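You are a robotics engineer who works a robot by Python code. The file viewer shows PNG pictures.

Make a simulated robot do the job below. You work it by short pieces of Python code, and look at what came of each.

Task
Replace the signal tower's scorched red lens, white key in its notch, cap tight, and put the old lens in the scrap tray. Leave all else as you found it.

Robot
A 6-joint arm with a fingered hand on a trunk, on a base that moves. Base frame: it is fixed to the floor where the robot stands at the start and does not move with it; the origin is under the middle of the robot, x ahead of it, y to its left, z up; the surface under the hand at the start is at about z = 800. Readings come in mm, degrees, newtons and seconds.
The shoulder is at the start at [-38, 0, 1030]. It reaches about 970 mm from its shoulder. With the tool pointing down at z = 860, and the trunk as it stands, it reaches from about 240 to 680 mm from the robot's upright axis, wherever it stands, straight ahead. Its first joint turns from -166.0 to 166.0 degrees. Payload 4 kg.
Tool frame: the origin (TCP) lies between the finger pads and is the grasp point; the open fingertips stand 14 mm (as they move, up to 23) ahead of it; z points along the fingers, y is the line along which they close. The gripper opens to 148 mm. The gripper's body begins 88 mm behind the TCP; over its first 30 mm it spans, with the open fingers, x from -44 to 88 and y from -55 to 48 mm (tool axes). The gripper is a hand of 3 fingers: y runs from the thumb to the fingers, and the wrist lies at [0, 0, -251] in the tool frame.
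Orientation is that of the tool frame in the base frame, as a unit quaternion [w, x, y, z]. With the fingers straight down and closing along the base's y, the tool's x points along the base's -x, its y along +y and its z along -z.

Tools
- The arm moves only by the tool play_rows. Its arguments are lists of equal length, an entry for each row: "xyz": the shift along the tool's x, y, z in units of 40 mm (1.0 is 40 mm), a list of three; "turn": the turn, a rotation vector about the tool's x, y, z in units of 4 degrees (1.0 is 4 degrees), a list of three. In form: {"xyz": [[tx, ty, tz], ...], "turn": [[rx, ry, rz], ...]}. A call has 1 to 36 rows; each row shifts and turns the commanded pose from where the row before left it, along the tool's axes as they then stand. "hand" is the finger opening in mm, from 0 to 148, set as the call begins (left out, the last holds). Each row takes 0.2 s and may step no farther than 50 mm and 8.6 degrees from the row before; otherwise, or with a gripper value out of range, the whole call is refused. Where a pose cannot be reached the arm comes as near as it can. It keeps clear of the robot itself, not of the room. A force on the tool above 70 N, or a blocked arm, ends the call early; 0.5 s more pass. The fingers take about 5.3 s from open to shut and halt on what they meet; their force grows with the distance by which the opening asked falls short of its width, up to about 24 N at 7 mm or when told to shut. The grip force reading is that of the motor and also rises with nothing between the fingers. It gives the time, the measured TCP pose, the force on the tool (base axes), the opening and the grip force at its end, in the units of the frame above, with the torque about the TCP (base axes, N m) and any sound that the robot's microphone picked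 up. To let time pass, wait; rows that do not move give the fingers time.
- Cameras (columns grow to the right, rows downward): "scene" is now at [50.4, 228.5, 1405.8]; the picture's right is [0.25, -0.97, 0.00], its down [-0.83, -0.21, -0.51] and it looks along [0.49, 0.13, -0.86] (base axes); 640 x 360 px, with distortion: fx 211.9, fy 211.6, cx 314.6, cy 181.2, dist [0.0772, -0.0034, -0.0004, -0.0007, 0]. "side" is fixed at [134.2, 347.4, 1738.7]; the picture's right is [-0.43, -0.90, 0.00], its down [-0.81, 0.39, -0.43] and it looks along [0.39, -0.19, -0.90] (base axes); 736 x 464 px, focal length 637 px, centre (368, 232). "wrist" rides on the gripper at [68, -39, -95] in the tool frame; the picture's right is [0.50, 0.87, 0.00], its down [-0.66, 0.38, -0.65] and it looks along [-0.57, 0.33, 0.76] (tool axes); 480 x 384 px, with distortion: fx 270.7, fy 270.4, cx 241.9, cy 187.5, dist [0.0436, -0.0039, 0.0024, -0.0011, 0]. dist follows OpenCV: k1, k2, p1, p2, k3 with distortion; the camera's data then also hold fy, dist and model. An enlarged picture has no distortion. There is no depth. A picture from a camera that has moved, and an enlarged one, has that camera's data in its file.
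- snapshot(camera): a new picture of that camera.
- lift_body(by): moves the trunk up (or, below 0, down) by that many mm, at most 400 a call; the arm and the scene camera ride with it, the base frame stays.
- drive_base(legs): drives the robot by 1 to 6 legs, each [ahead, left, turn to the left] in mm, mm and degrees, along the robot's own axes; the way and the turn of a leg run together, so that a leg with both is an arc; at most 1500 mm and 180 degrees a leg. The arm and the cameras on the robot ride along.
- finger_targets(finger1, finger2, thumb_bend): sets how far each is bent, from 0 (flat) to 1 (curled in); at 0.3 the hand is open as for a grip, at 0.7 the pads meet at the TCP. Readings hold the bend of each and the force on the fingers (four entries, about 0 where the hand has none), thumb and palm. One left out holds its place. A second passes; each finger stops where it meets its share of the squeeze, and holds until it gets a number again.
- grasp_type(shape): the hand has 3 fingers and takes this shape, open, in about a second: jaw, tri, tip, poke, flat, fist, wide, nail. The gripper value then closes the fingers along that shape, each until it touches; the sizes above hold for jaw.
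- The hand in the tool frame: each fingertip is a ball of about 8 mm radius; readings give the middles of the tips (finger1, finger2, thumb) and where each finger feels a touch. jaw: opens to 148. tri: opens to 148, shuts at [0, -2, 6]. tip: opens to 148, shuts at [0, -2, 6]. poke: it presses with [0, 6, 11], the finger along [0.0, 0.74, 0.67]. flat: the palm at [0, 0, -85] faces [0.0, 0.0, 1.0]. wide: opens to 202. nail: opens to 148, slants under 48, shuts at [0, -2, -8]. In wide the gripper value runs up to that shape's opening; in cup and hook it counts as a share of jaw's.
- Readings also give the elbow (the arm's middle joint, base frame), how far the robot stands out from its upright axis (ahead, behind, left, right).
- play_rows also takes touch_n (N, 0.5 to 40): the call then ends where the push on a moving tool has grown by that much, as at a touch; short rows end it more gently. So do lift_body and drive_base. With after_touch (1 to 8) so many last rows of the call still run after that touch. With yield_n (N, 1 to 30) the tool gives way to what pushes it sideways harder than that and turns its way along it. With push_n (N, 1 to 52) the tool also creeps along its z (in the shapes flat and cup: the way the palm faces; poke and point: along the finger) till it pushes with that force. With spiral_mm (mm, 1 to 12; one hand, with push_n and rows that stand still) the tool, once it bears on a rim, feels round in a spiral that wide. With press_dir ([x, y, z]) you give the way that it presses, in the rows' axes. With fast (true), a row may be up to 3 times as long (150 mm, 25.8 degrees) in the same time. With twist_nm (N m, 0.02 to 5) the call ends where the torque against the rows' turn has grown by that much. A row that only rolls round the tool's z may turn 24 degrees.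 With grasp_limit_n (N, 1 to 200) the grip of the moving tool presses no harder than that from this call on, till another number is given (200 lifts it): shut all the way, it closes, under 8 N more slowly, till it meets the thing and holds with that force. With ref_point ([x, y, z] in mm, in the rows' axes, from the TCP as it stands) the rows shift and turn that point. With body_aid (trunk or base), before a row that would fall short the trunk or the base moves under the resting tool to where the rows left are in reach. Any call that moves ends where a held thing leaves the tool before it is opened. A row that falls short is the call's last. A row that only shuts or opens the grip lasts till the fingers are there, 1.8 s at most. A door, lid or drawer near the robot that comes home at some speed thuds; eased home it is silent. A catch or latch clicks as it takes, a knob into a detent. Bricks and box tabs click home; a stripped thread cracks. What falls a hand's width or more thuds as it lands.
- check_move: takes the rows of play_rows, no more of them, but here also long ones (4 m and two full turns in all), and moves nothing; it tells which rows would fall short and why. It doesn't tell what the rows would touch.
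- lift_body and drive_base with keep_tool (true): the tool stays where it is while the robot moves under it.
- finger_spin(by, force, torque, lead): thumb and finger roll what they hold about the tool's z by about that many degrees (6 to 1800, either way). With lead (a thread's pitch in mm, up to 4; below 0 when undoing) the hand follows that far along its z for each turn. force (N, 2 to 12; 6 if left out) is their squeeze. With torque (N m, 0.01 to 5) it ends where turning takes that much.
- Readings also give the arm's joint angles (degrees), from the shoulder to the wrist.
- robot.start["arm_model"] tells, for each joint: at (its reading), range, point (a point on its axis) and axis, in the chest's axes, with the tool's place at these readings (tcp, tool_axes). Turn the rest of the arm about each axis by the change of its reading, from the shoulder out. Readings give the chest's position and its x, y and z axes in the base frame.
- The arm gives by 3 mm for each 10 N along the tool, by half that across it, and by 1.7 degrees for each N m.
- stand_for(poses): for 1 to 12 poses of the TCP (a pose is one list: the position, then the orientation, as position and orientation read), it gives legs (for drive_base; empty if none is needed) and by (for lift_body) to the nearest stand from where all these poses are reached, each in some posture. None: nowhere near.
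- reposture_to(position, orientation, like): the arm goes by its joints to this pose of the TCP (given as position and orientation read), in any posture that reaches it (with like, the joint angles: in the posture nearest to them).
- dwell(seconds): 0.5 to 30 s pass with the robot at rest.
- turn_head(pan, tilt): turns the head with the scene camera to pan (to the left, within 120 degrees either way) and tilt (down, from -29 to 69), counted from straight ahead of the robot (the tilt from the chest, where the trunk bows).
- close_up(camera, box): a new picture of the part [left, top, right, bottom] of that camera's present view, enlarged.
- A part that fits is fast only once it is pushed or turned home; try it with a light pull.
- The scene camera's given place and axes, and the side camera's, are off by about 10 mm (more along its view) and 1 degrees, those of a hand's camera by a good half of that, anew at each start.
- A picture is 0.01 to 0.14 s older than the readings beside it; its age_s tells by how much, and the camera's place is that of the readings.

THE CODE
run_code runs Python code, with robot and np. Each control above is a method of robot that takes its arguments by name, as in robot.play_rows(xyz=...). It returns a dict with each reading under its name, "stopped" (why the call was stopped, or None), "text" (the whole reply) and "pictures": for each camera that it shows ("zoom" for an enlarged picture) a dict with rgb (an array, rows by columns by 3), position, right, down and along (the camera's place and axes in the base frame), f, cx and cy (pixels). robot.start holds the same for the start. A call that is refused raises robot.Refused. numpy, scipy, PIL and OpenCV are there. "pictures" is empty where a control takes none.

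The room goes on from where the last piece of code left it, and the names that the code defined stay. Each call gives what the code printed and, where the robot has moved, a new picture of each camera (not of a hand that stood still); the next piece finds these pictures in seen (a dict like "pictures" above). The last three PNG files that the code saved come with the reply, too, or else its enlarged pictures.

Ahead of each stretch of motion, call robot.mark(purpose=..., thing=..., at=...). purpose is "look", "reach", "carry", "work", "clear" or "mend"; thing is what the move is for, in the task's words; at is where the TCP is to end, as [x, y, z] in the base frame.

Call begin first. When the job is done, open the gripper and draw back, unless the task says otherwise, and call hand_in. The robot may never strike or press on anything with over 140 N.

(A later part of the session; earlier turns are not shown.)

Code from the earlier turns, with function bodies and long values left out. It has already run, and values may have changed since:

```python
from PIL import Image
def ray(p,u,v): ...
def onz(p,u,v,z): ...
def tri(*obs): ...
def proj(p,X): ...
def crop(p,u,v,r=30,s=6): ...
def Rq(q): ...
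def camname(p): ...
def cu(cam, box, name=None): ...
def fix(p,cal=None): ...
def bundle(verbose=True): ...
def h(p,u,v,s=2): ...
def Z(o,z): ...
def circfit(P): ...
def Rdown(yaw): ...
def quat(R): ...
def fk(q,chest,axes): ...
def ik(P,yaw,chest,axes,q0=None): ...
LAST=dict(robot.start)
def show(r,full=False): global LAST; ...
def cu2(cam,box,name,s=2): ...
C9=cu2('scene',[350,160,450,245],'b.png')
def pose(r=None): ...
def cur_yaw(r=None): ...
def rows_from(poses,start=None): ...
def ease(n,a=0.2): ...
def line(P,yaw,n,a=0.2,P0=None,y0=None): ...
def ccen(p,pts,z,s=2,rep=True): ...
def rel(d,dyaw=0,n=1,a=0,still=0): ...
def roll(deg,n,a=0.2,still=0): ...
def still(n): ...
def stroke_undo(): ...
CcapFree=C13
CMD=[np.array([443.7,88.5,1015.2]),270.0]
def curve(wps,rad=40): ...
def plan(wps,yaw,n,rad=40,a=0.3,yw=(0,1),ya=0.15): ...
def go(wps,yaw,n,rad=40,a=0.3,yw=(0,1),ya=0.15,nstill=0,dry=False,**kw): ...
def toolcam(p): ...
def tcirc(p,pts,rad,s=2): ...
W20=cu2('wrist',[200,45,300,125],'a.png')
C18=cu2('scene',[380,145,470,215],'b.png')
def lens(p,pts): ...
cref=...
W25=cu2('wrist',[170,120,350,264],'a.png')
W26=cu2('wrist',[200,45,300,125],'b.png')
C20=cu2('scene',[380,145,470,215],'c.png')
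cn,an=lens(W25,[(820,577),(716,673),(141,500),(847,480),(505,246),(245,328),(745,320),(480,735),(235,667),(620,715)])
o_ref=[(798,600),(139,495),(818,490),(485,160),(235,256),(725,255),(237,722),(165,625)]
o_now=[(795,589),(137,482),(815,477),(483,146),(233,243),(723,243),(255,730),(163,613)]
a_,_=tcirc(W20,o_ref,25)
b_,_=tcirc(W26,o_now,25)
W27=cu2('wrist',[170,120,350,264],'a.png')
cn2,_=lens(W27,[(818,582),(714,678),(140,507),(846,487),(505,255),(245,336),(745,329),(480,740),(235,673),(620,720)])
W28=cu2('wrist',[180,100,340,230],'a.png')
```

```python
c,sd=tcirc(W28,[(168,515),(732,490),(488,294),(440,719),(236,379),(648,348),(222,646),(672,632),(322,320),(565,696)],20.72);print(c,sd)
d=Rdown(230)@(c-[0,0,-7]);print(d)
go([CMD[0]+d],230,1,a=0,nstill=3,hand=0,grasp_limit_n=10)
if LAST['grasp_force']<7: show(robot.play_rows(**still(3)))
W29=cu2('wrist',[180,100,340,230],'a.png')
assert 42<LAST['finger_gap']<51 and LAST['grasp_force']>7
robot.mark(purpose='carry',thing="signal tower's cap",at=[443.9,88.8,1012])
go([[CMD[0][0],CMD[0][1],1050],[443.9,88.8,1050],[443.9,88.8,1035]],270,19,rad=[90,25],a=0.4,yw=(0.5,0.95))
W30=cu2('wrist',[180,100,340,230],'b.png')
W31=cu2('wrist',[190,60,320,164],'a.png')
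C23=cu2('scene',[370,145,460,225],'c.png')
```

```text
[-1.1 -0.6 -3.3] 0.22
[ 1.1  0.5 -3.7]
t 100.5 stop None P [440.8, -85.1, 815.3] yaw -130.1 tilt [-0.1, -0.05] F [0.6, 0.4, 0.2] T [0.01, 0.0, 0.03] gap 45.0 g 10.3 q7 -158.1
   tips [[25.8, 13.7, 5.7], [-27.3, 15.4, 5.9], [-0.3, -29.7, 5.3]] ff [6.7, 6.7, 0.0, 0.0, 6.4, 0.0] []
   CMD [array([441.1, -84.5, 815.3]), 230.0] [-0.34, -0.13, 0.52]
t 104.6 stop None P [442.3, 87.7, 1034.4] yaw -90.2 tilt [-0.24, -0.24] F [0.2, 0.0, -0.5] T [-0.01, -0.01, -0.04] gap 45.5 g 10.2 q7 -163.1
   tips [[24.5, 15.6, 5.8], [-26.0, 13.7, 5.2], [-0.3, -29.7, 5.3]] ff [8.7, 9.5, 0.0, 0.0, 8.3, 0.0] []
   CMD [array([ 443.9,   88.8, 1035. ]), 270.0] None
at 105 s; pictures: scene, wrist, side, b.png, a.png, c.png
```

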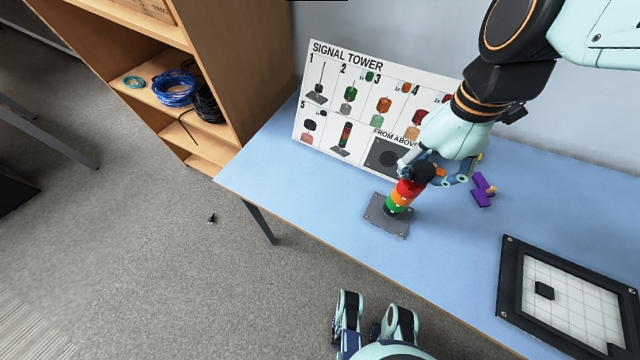

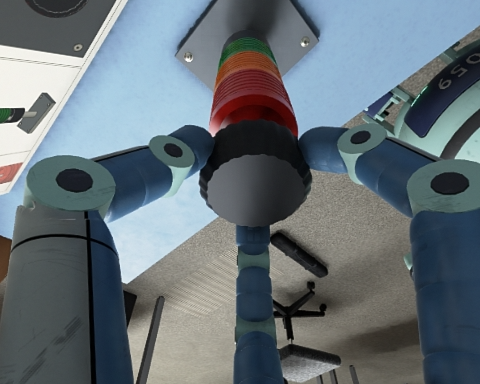

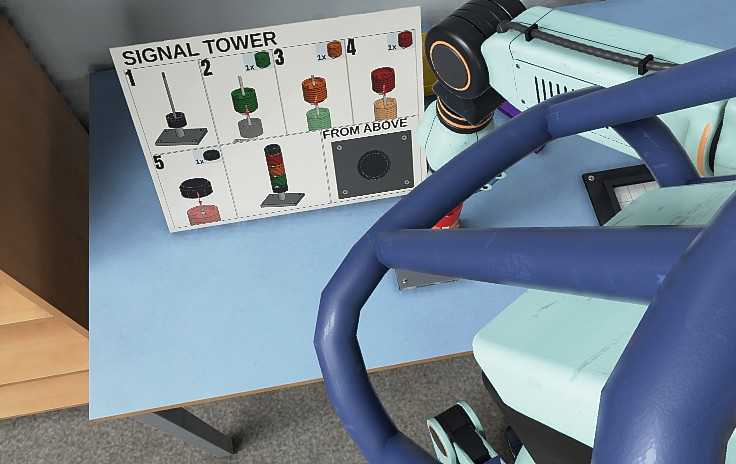

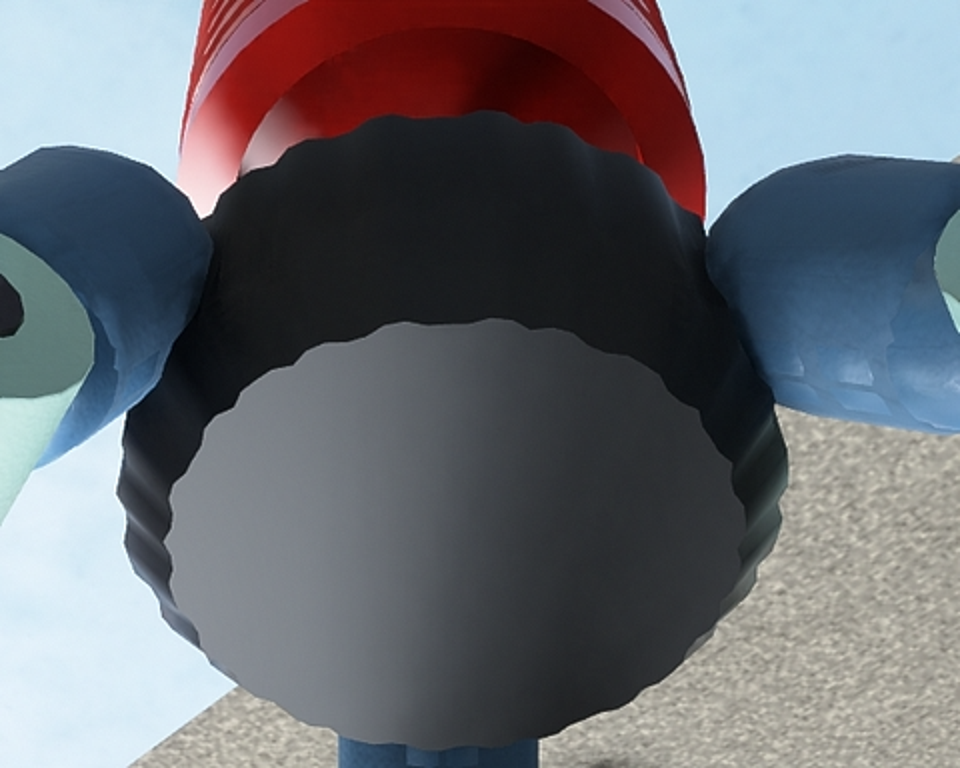

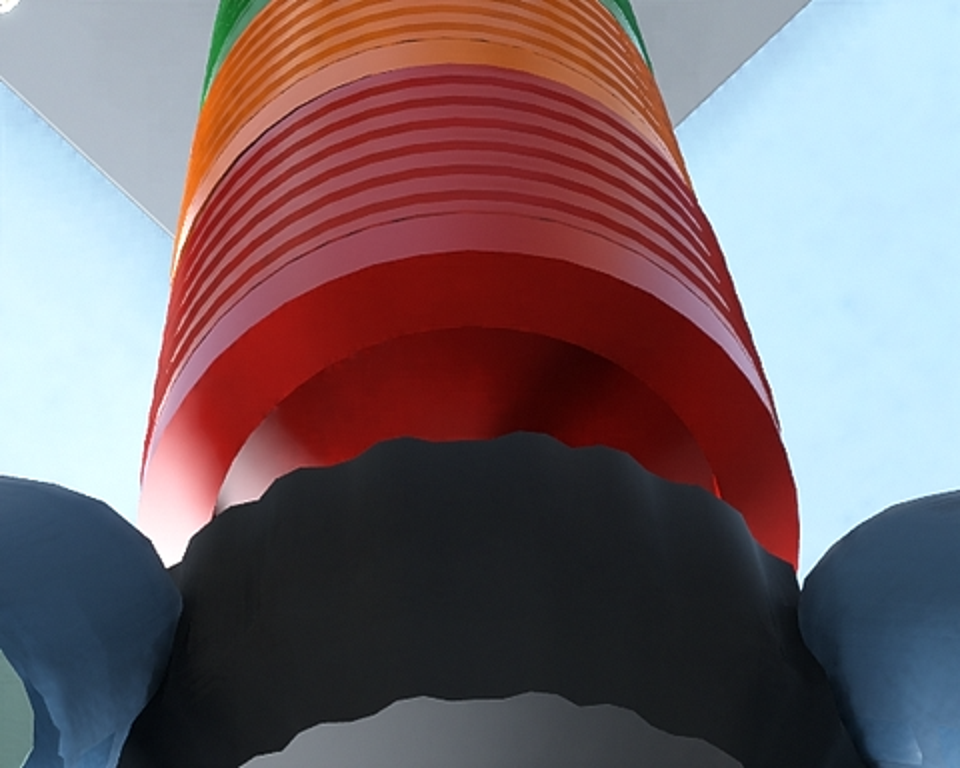

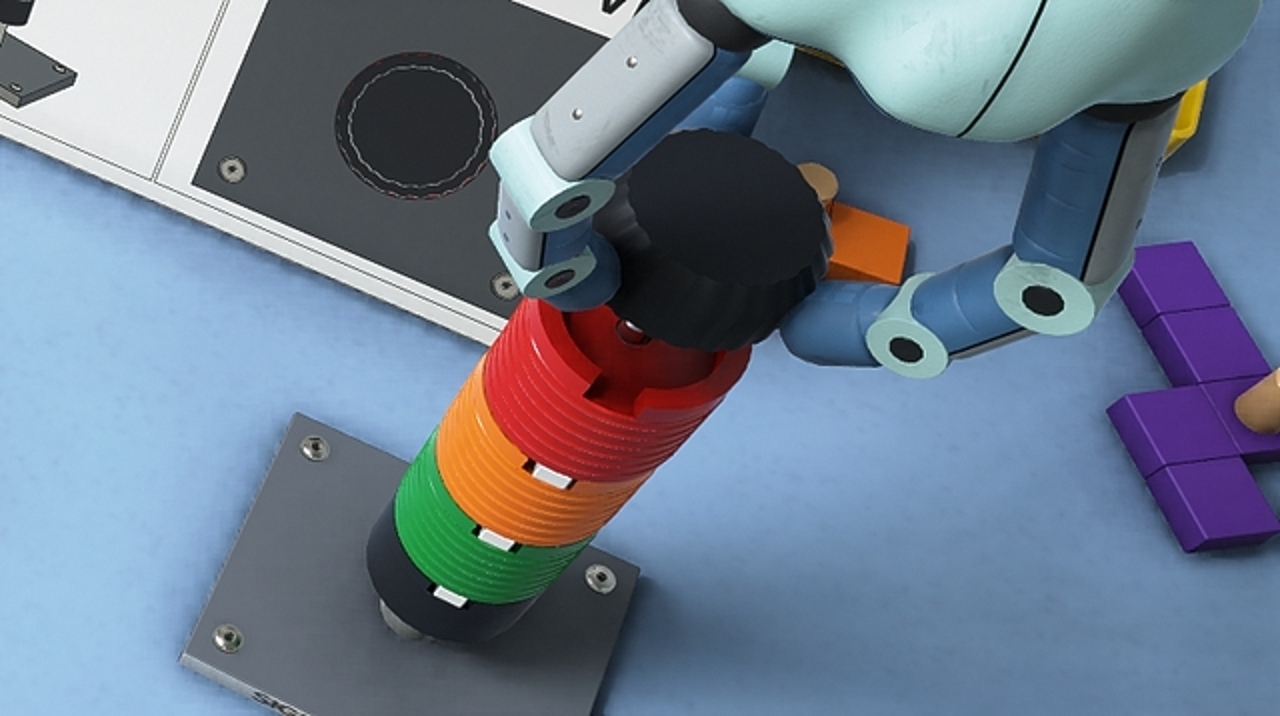

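```python
cc,sd=tcirc(W30,[(164,543),(746,515),(493,318),(440,749),(235,403),(660,373),(220,672),(682,660),(322,344),(570,724)],20.72);print(np.round(cc,2).tolist(),sd)
cl,sd=tcirc(W31,[(138,520),(800,540),(485,250),(240,338),(700,327),(165,425),(775,430),(350,273),(600,270)],25);print(np.round(cl,2).tolist(),sd)
print(Rdown(270)@(cl-cc))
for z in (1041,1042): ccen(C23,[(629,195),(826,225),(712,128),(745,283),(660,252),(790,158)],z)
ccen(CcapFree,[(596,243),(787,272),(680,177),(708,329),(625,298),(753,206)],1023)
```

```text
[-0.49, -0.72, -6.96] 0.21
[-0.69, 0.24, 40.86] 0.1
[ -1.    0.2 -47.8]
circle [445.4  88.8] 20.95 0.35
circle [444.6  89.2] 20.89 0.35
circle [444.5  89.1] 21.06 0.38
at 105 s; pictures: none, as the robot has not moved
```

```python
r=go([[443.2,89.1,1027],[443.2,89.1,1007]],270,10,rad=3,a=0,touch_n=4)
W32=cu2('wrist',[180,100,340,230],'b.png')
C24=cu2('scene',[370,145,460,225],'c.png')
```

```text
t 107.1 stop stopped in row 10: the force on the tool changed by as much as was asked; the commanded pose now lies on the row's line, as far along as the tool got P [443.9, 87.6, 1012.1] yaw -90.2 tilt [-0.16, -0.16] F [0.7, -0.1, 2.2] T [0.02, -0.02, -0.01] gap 45.4 g 9.6 q7 -162.9
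   tips [[25.6, 13.9, 6.5], [-25.4, 14.9, 5.4], [-0.3, -29.7, 5.3]] ff [9.1, 8.8, 0.0, 0.1, 8.7, 0.1] []
   CMD [array([ 443.2,   89.1, 1012.1]), 270.0] None
at 107 s; pictures: scene, wrist, side, b.png, c.png
```

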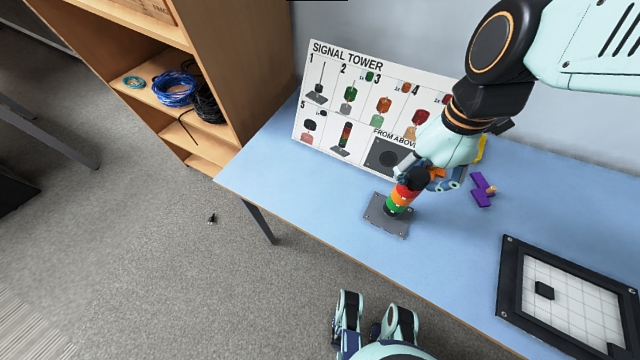

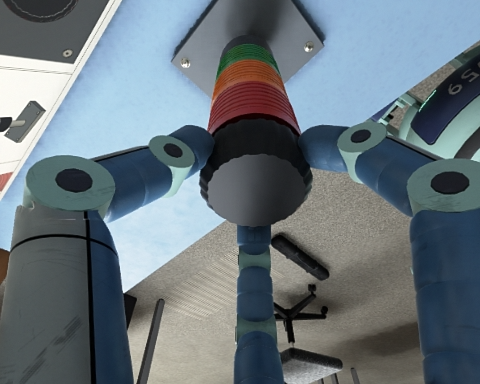

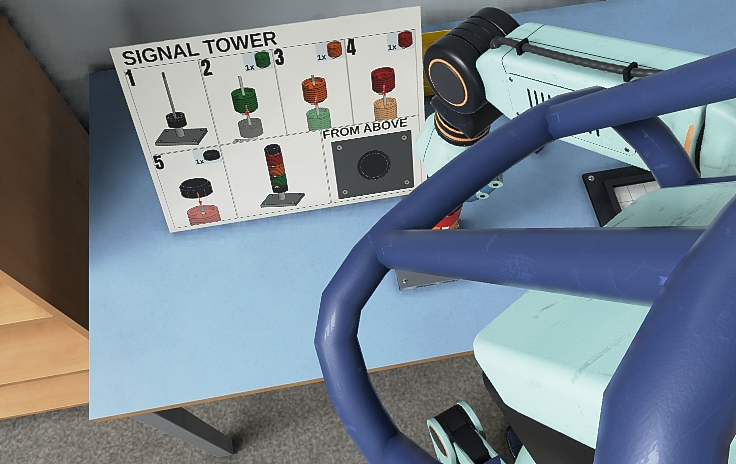

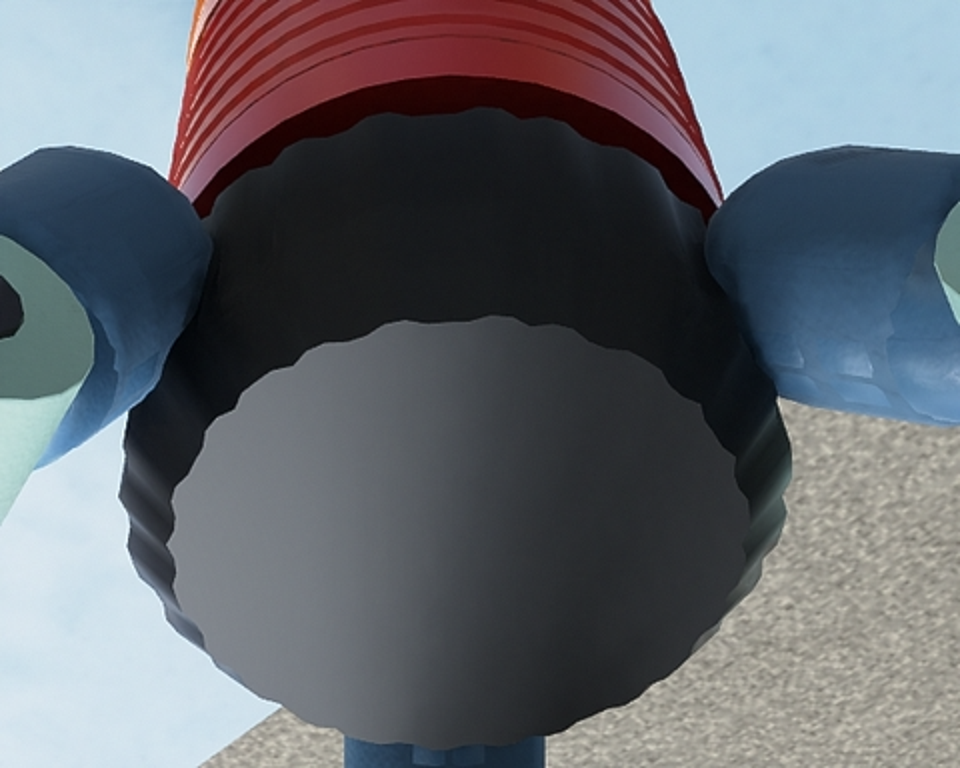

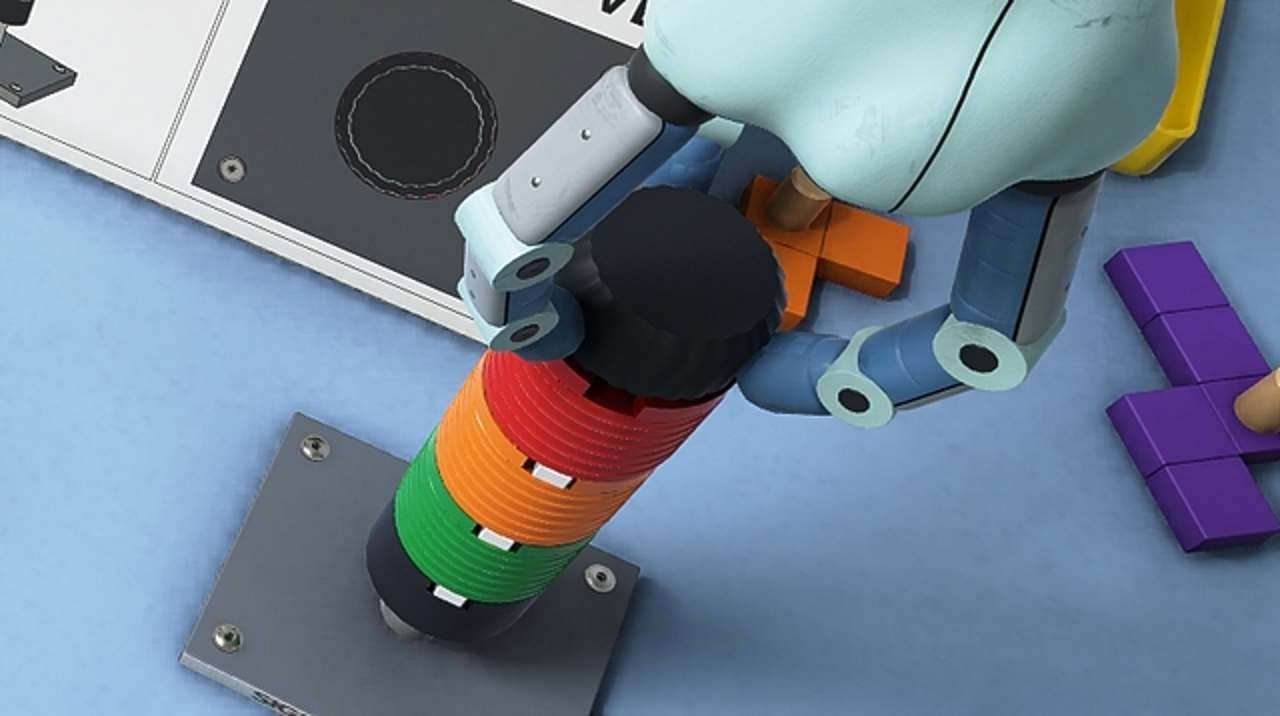

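```python
robot.mark(purpose='work',thing="signal tower's cap",at=[443.5,88.8,1009])
r=show(robot.play_rows(**roll(-330,20,0.2),twist_nm=0.3,push_n=4),True)
W33=cu2('wrist',[180,100,340,230],'b.png')
C25=cu2('scene',[370,145,460,225],'c.png')
```

```text
t 111.4 stop None P [443.9, 88.5, 1010.6] yaw -60.0 tilt [0.08, -0.31] F [1.5, -3.3, 2.9] T [-0.01, 0.03, 0.03] gap 46.0 g 10.0 q7 167.1
time: 111.4
position: [443.9, 88.5, 1010.6]
orientation: [0.002, 0.866, -0.5, 0.002]
contact_force: [1.5, -3.3, 2.9]
wrist_torque: [-0.01, 0.03, 0.03]
finger_gap: 46.0
grasp_force: 10.0
shape: jaw
bend: [0.59, 0.59, 0.57]
finger forces: [10.1, 9.1, 0.0, 0.1, 8.9, 0.1]
fingertips: [[25.0, 15.1, 5.5], [-25.1, 14.6, 4.6], [-0.3, -29.7, 5.3]]
touch: [[21.0, 11.7, 6.5], [-21.2, 11.7, 4.7], [0.2, -23.3, 5.8]]
joint angles: [-15.6, -6.6, 0.0, 116.1, -3.5, 60.2, 167.1]
elbow: [138.9, -0.3, 1403.5]
joints allow a turn about the tool's z of: [0.0, -340.0]
trunk travel left (down, up): [-181.0, 136.0]
robot x, y, heading: [110.9, -1.2, 0.0]
stands out: [429.0, 312.0, 347.0, 260.0]
chest position: [42.9, -0.5, 1035.1]
chest axes: [[0.9826, 0.0, -0.1856], [0.0, 1.0, 0.0003], [0.1856, -0.0003, 0.9826]]
head pan, tilt: [14.2, 59.4]
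at 111 s; pictures: scene, wrist, side, b.png, c.png
```

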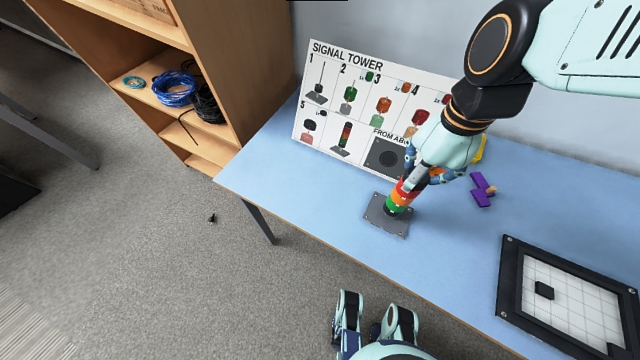

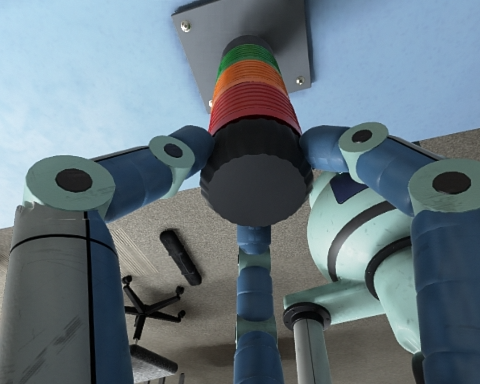

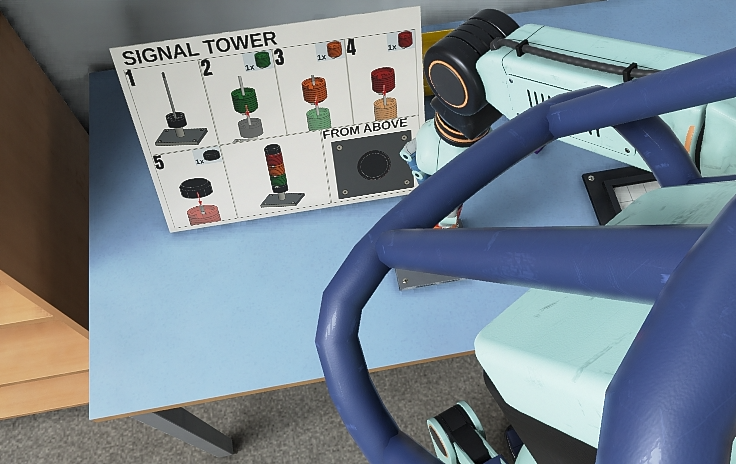

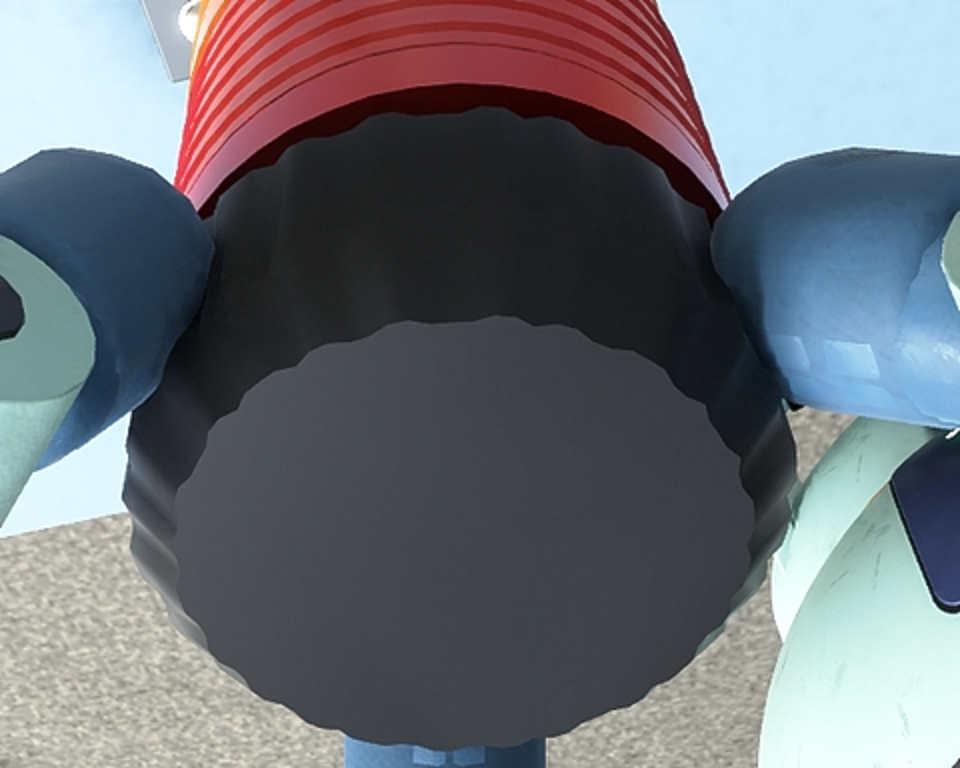

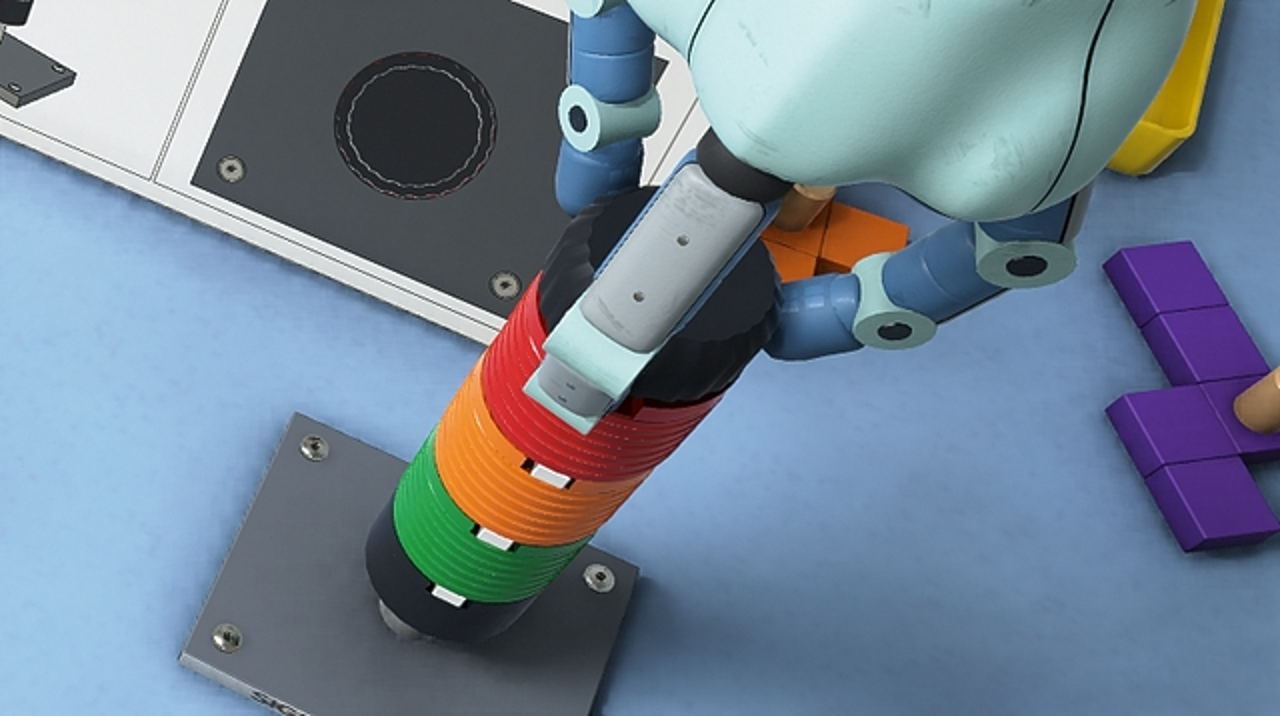

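```python
def regrip(back=330,shift=None,g=10):
    rows=still(1)
    if shift is not None:
        s=rel(shift);rows=dict(xyz=[[0,0,0]]*2+s['xyz'],turn=[[0,0,0]]*2+s['turn'])
    show(robot.play_rows(**rows,hand=57))
    assert LAST['finger_gap']>53
    show(robot.play_rows(**roll(back,max(4,int(np.ceil(back/20))),0.15)))
    show(robot.play_rows(**still(1),hand=0,grasp_limit_n=g))
    assert LAST['grasp_force']>0.6*g
regrip(330,[0.3,-0.4,0])
r=show(robot.play_rows(**roll(-330,18,0.2),twist_nm=0.3))
W34=cu2('wrist',[180,100,340,230],'b.png')
C26=cu2('scene',[370,145,460,225],'c.png')
```

```text
t 113.3 stop None P [444.5, 88.1, 1010.6] yaw -60.1 tilt [0.08, -0.31] F [0.5, 0.3, 0.7] T [0.0, -0.04, 0.01] gap 56.6 g 0.1 q7 167.1
   tips [[31.3, 17.6, 5.8], [-30.5, 17.8, 5.5], [-0.4, -37.3, 6.5]] ff [0.0, 0.0, 0.0, 0.0, 0.0, 0.0] []
t 117.1 stop None P [444.6, 88.2, 1010.2] yaw -89.8 tilt [0.08, -0.08] F [0.5, -0.1, 0.3] T [-0.03, 0.02, 0.0] gap 56.6 g 0.1 q7 -163.0
   tips [[31.3, 17.6, 5.8], [-30.5, 17.8, 5.5], [-0.4, -37.3, 6.5]] ff [0.1, 0.1, 0.0, 0.0, 0.0, 0.0] []
t 118.3 stop None P [445.5, 90.2, 1009.9] yaw -90.0 tilt [0.08, -0.08] F [2.2, 0.2, -0.8] T [0.02, -0.02, -0.01] gap 43.3 g 9.8 q7 -162.9
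   tips [[26.2, 14.8, 5.7], [-26.2, 14.9, 4.9], [0.3, -30.1, 6.0]] ff [7.9, 8.1, 0.0, 0.0, 9.4, 0.0] []
t 122.8 stop None P [445.3, 90.3, 1009.5] yaw -60.0 tilt [0.04, -0.16] F [2.1, 0.0, -2.8] T [0.04, -0.04, 0.01] gap 43.2 g 10.2 q7 167.0
   tips [[26.2, 14.8, 5.7], [-25.7, 15.2, 5.7], [0.3, -30.1, 6.0]] ff [7.8, 7.4, 0.0, 0.0, 10.4, 0.0] []
at 123 s; pictures: scene, wrist, side, b.png, c.png
```

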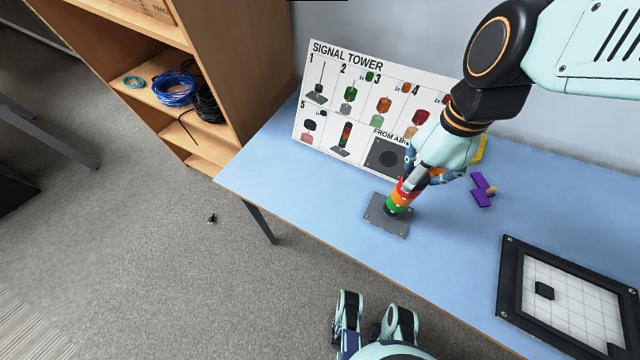

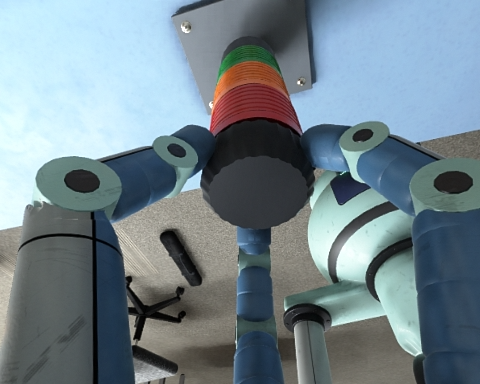

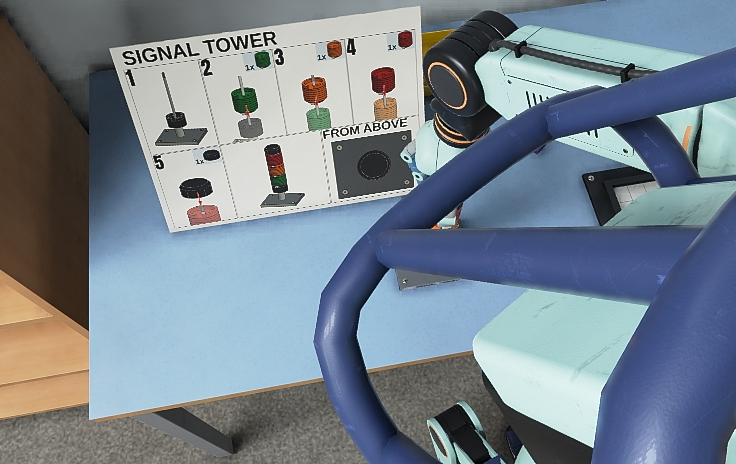

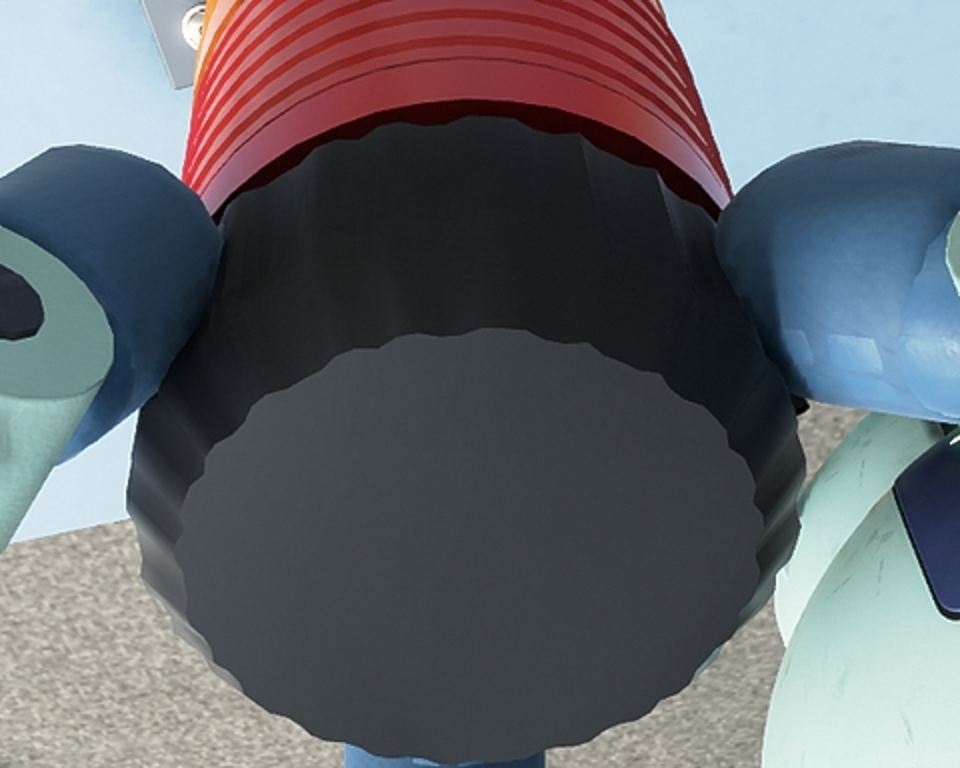

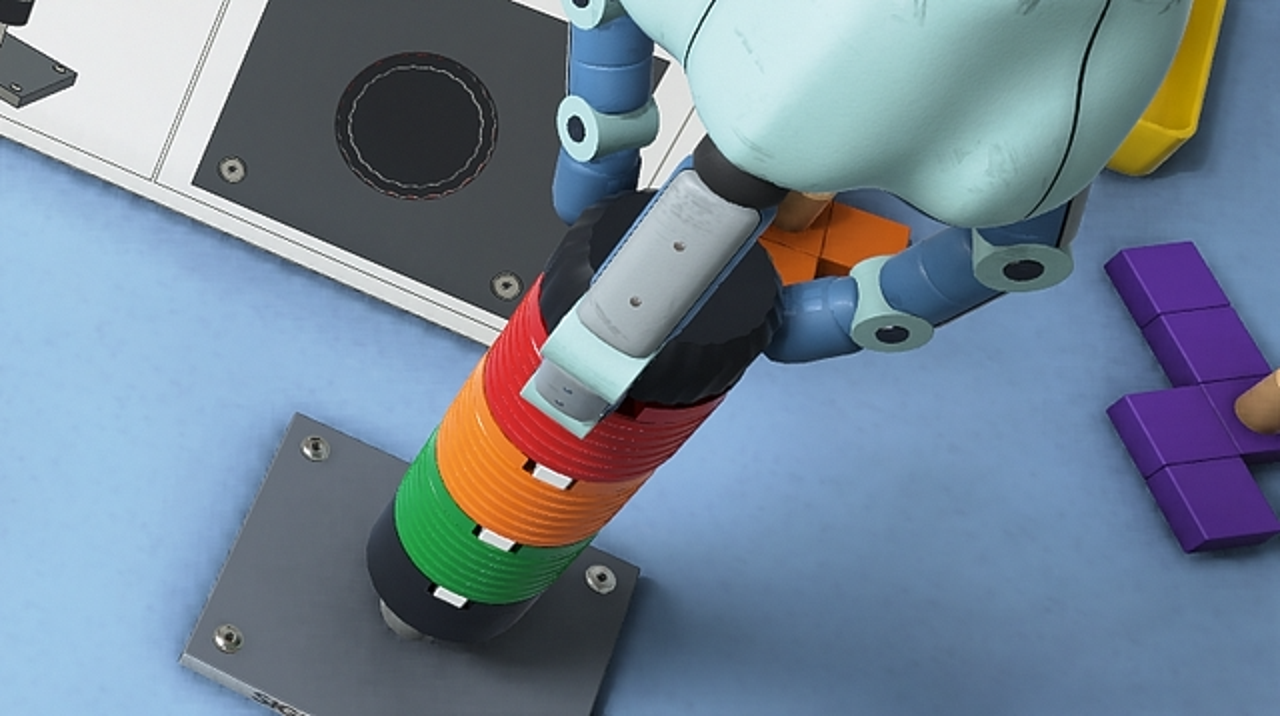

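```python
regrip(330,[0.3,0,-0.6])
r=show(robot.play_rows(**roll(-330,22,0.3,still=2),twist_nm=0.3))
W35=cu2('wrist',[180,100,340,230],'b.png')
C27=cu2('scene',[370,145,460,225],'c.png')
```

```text
t 125.1 stop None P [445.0, 90.2, 1009.6] yaw -60.0 tilt [0.04, -0.16] F [-0.3, -0.7, 0.3] T [0.01, 0.02, 0.01] gap 56.8 g 0.0 q7 167.1
   tips [[32.2, 17.4, 5.8], [-31.5, 17.7, 6.4], [-0.4, -35.6, 6.2]] ff [0.0, 0.0, 0.1, 0.0, 0.0, 0.1] []
t 128.9 stop None P [445.3, 90.1, 1009.6] yaw -89.8 tilt [-0.16, -0.0] F [0.4, 0.2, -0.8] T [-0.01, 0.0, 0.01] gap 56.8 g 0.1 q7 -163.3
   tips [[31.4, 19.4, 5.8], [-31.5, 17.7, 6.4], [-0.4, -35.6, 6.2]] ff [0.0, 0.0, 0.1, 0.0, 0.1, 0.0] []
t 129.9 stop None P [445.4, 90.1, 1009.4] yaw -90.0 tilt [0.0, -0.16] F [0.6, 0.6, -0.3] T [-0.02, -0.04, 0.02] gap 44.1 g 9.6 q7 -163.1
   tips [[26.3, 15.0, 5.9], [-26.1, 15.4, 5.5], [1.1, -29.1, 6.0]] ff [7.3, 7.4, 0.1, 0.1, 7.9, 0.0] []
t 135.3 stop None P [444.0, 88.6, 1008.0] yaw -59.8 tilt [0.2, -0.11] F [0.1, -0.7, 0.6] T [0.06, -0.02, 0.03] gap 44.2 g 9.5 q7 166.9
   tips [[26.3, 15.0, 5.9], [-25.8, 14.8, 5.0], [1.1, -29.1, 6.0]] ff [8.1, 8.5, 0.1, 0.0, 9.0, 0.1] []
at 135 s; pictures: scene, wrist, side, b.png, c.png
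```

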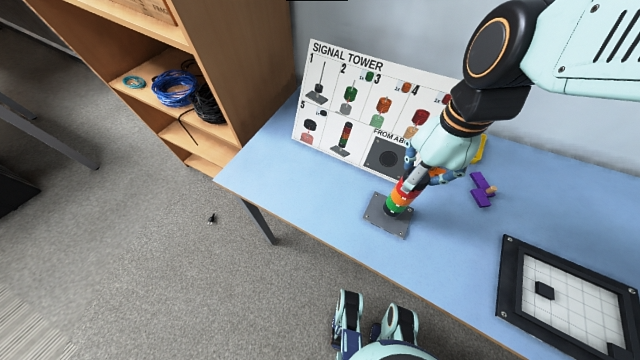

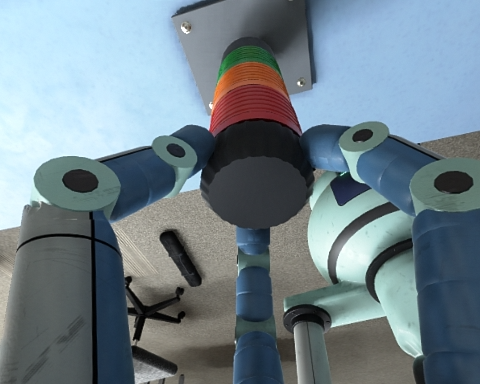

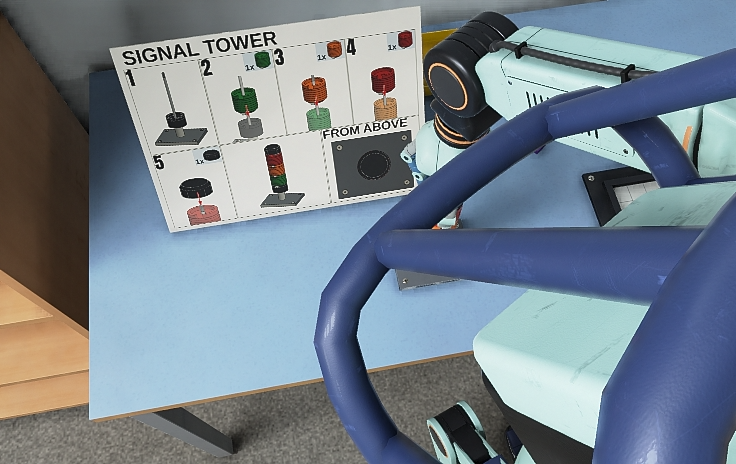

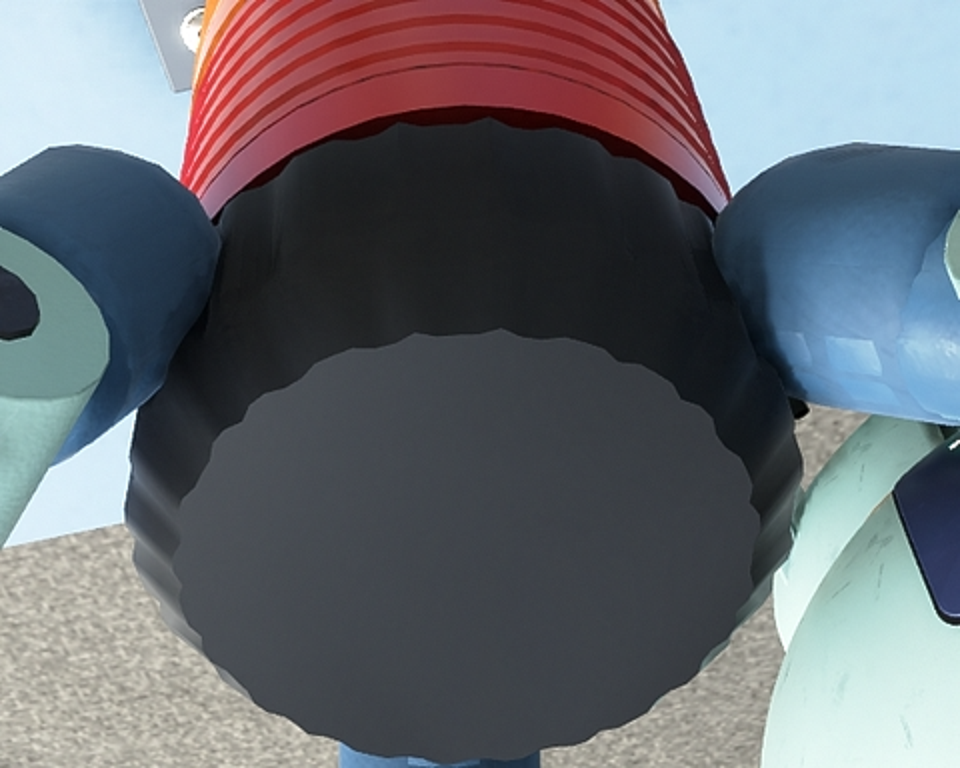

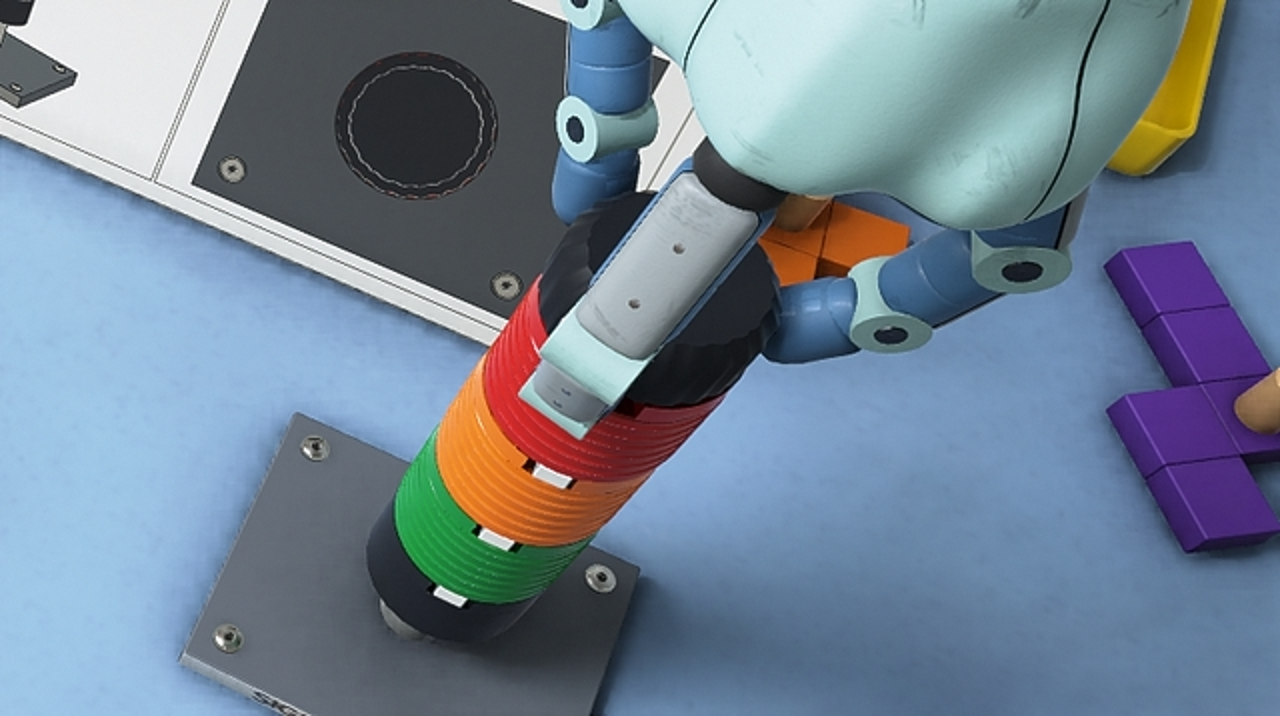

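```python
regrip(330,None,g=18)
r=show(robot.play_rows(**roll(-330,36,0.03),twist_nm=0.35),True)
print(cur_yaw())
W36=cu2('wrist',[180,100,340,230],'b.png')
C28=cu2('scene',[370,145,460,225],'c.png')
```

```text
t 136.9 stop None P [444.1, 90.2, 1008.6] yaw -59.8 tilt [0.3, -0.17] F [0.2, 0.2, -0.4] T [0.0, 0.01, -0.03] gap 56.1 g 0.0 q7 167.0
   tips [[31.7, 18.3, 6.4], [-31.9, 18.7, 6.0], [0.3, -36.7, 5.5]] ff [0.0, 0.0, 0.0, 0.0, 0.1, 0.1] []
t 140.7 stop None P [443.7, 90.4, 1008.5] yaw -89.8 tilt [0.08, -0.08] F [0.1, 1.1, -0.3] T [0.0, 0.03, 0.03] gap 56.1 g 0.1 q7 -163.4
   tips [[31.7, 18.3, 6.4], [-31.9, 18.7, 6.0], [0.3, -36.7, 5.5]] ff [0.0, 0.1, 0.0, 0.0, 0.1, 0.1] []
t 142.5 stop None P [443.3, 89.5, 1009.3] yaw -90.0 tilt [0.08, 0.08] F [2.9, -0.3, 0.2] T [0.02, -0.03, -0.03] gap 44.3 g 18.2 q7 -163.2
   tips [[25.1, 14.4, 5.2], [-25.1, 15.2, 4.6], [-0.6, -29.1, 5.9]] ff [15.1, 15.2, 0.0, 0.1, 17.5, 0.0] []
t 147.4 stop stopped in row 20: the torque grew by the amount asked; the commanded pose is now the measured one P [443.8, 87.5, 1008.7] yaw 91.1 tilt [0.08, -0.08] F [-0.4, -0.3, 1.0] T [0.02, -0.03, 0.25] gap 43.9 g 17.8 q7 15.8
time: 147.4
position: [443.8, 87.5, 1008.7]
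orientation: [0.001, 0.7, 0.714, 0.0]
contact_force: [-0.4, -0.3, 1.0]
wrist_torque: [0.02, -0.03, 0.25]
finger_gap: 43.9
grasp_force: 17.8
shape: jaw
bend: [0.59, 0.59, 0.58]
finger forces: [17.0, 16.6, 0.0, 0.0, 17.1, 0.0]
fingertips: [[26.5, 14.5, 4.7], [-24.0, 14.4, 5.7], [-0.6, -29.1, 5.9]]
touch: [[20.9, 11.8, 4.2], [-20.2, 12.3, 5.2], [0.8, -23.5, 4.8]]
joint angles: [-15.4, -6.4, 0.0, 116.5, -3.3, 59.6, 15.8]
elbow: [139.4, -1.8, 1398.9]
joints allow a turn about the tool's z of: [150.0, -180.0]
trunk travel left (down, up): [-181.0, 136.0]
robot x, y, heading: [110.9, -1.1, 0.0]
stands out: [385.0, 312.0, 348.0, 260.0]
chest position: [42.9, -0.2, 1035.1]
chest axes: [[0.9826, 0.0001, -0.1856], [-0.0001, 1.0, 0.0], [0.1856, 0.0, 0.9826]]
head pan, tilt: [14.2, 59.4]
stopped in row 20: the torque grew by the amount asked; the commanded pose is now the measured one
91.13447552347905
at 147 s; pictures: scene, wrist, side, b.png, c.png
```

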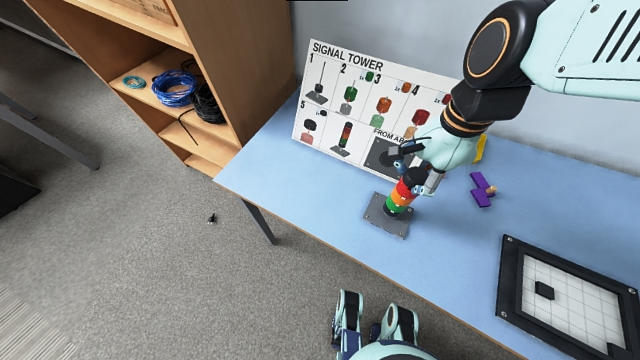

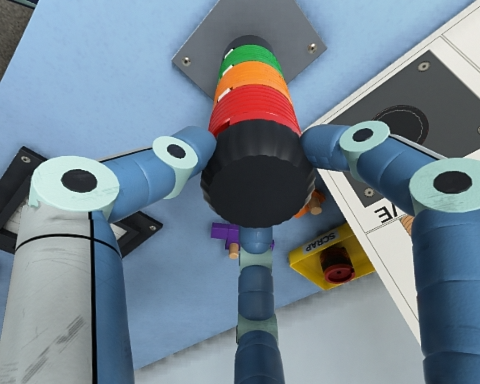

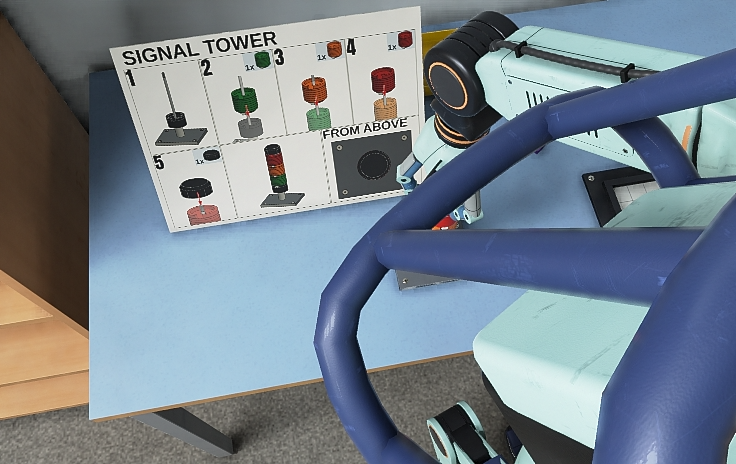

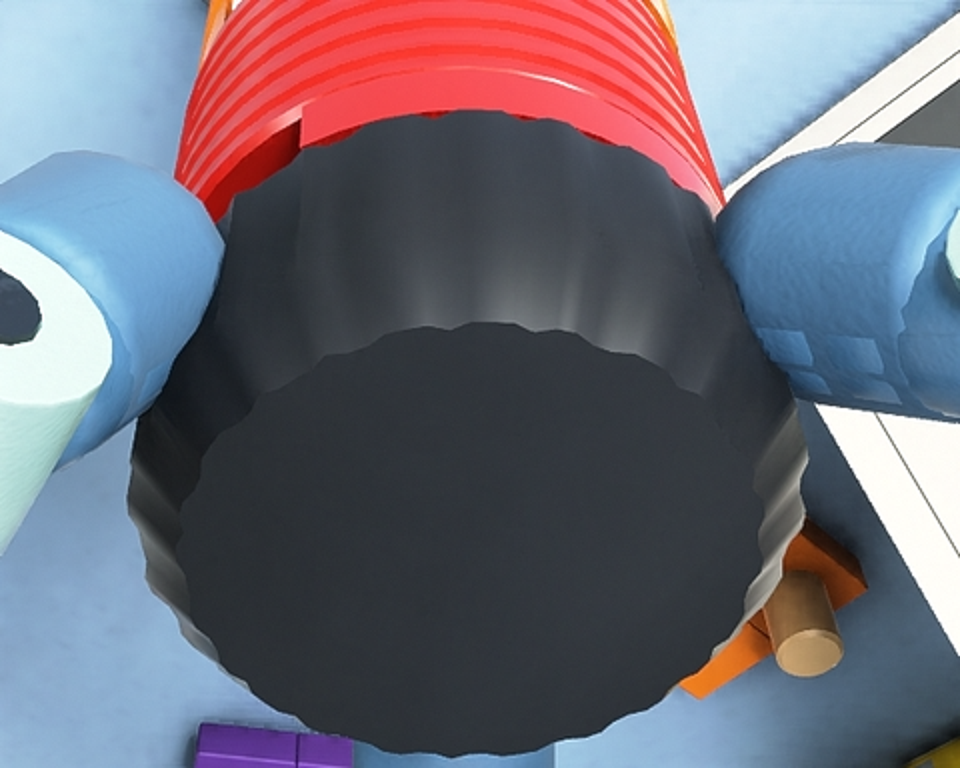

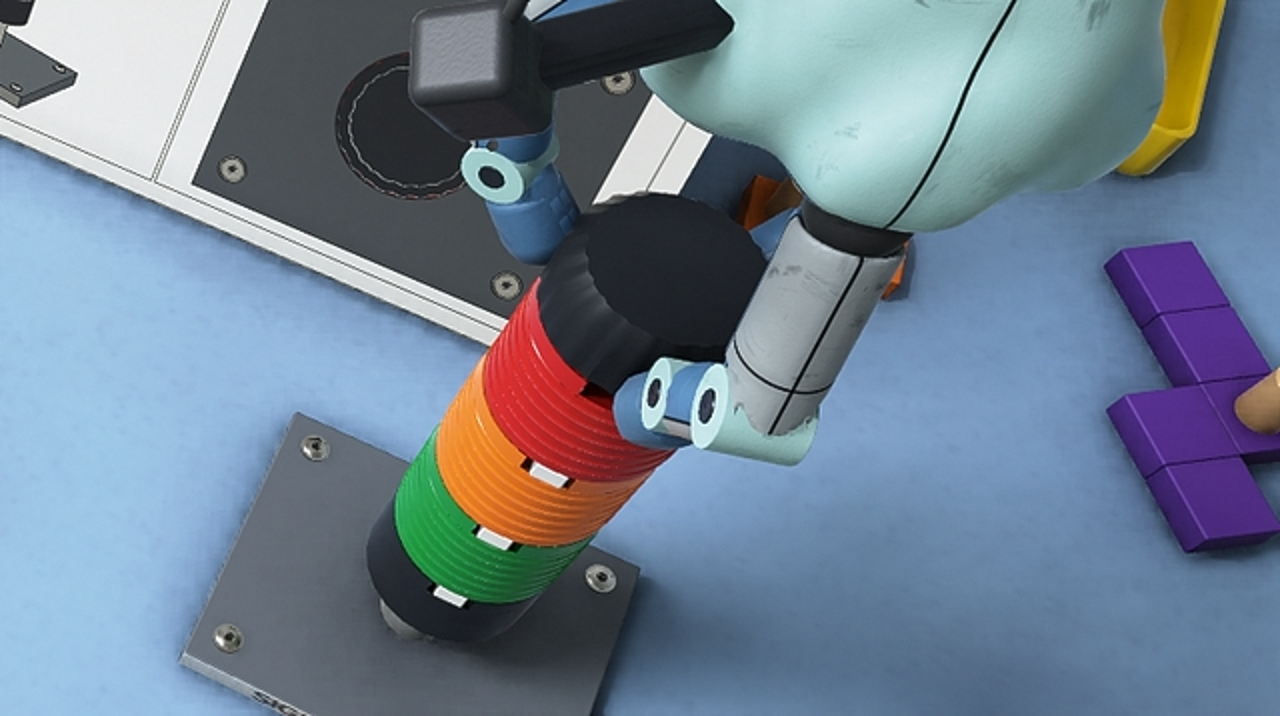

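```python
C29=cu('scene',[350,160,450,245])
print(C9['position'],C29['position'])
def cr(p,box,s=6): 
    im=Image.fromarray(p['rgb']).crop(box);im=im.resize((im.width*s,im.height*s),Image.BICUBIC)
    return (255*(np.array(im)/255.)**0.65).astype(np.uint8)
box=(305,15,455,145)
A,B=cr(C9,box,5),cr(C29,box,5)
im=np.hstack([A,B]).copy()
for y in range(0,im.shape[0],50): im[y,::4]=[255,255,0]
Image.fromarray(im).save('a.png')
```

```text
[ 161.9  228.5 1405.7] [ 161.5  228.5 1405.8]
at 147 s; pictures: a.png
```

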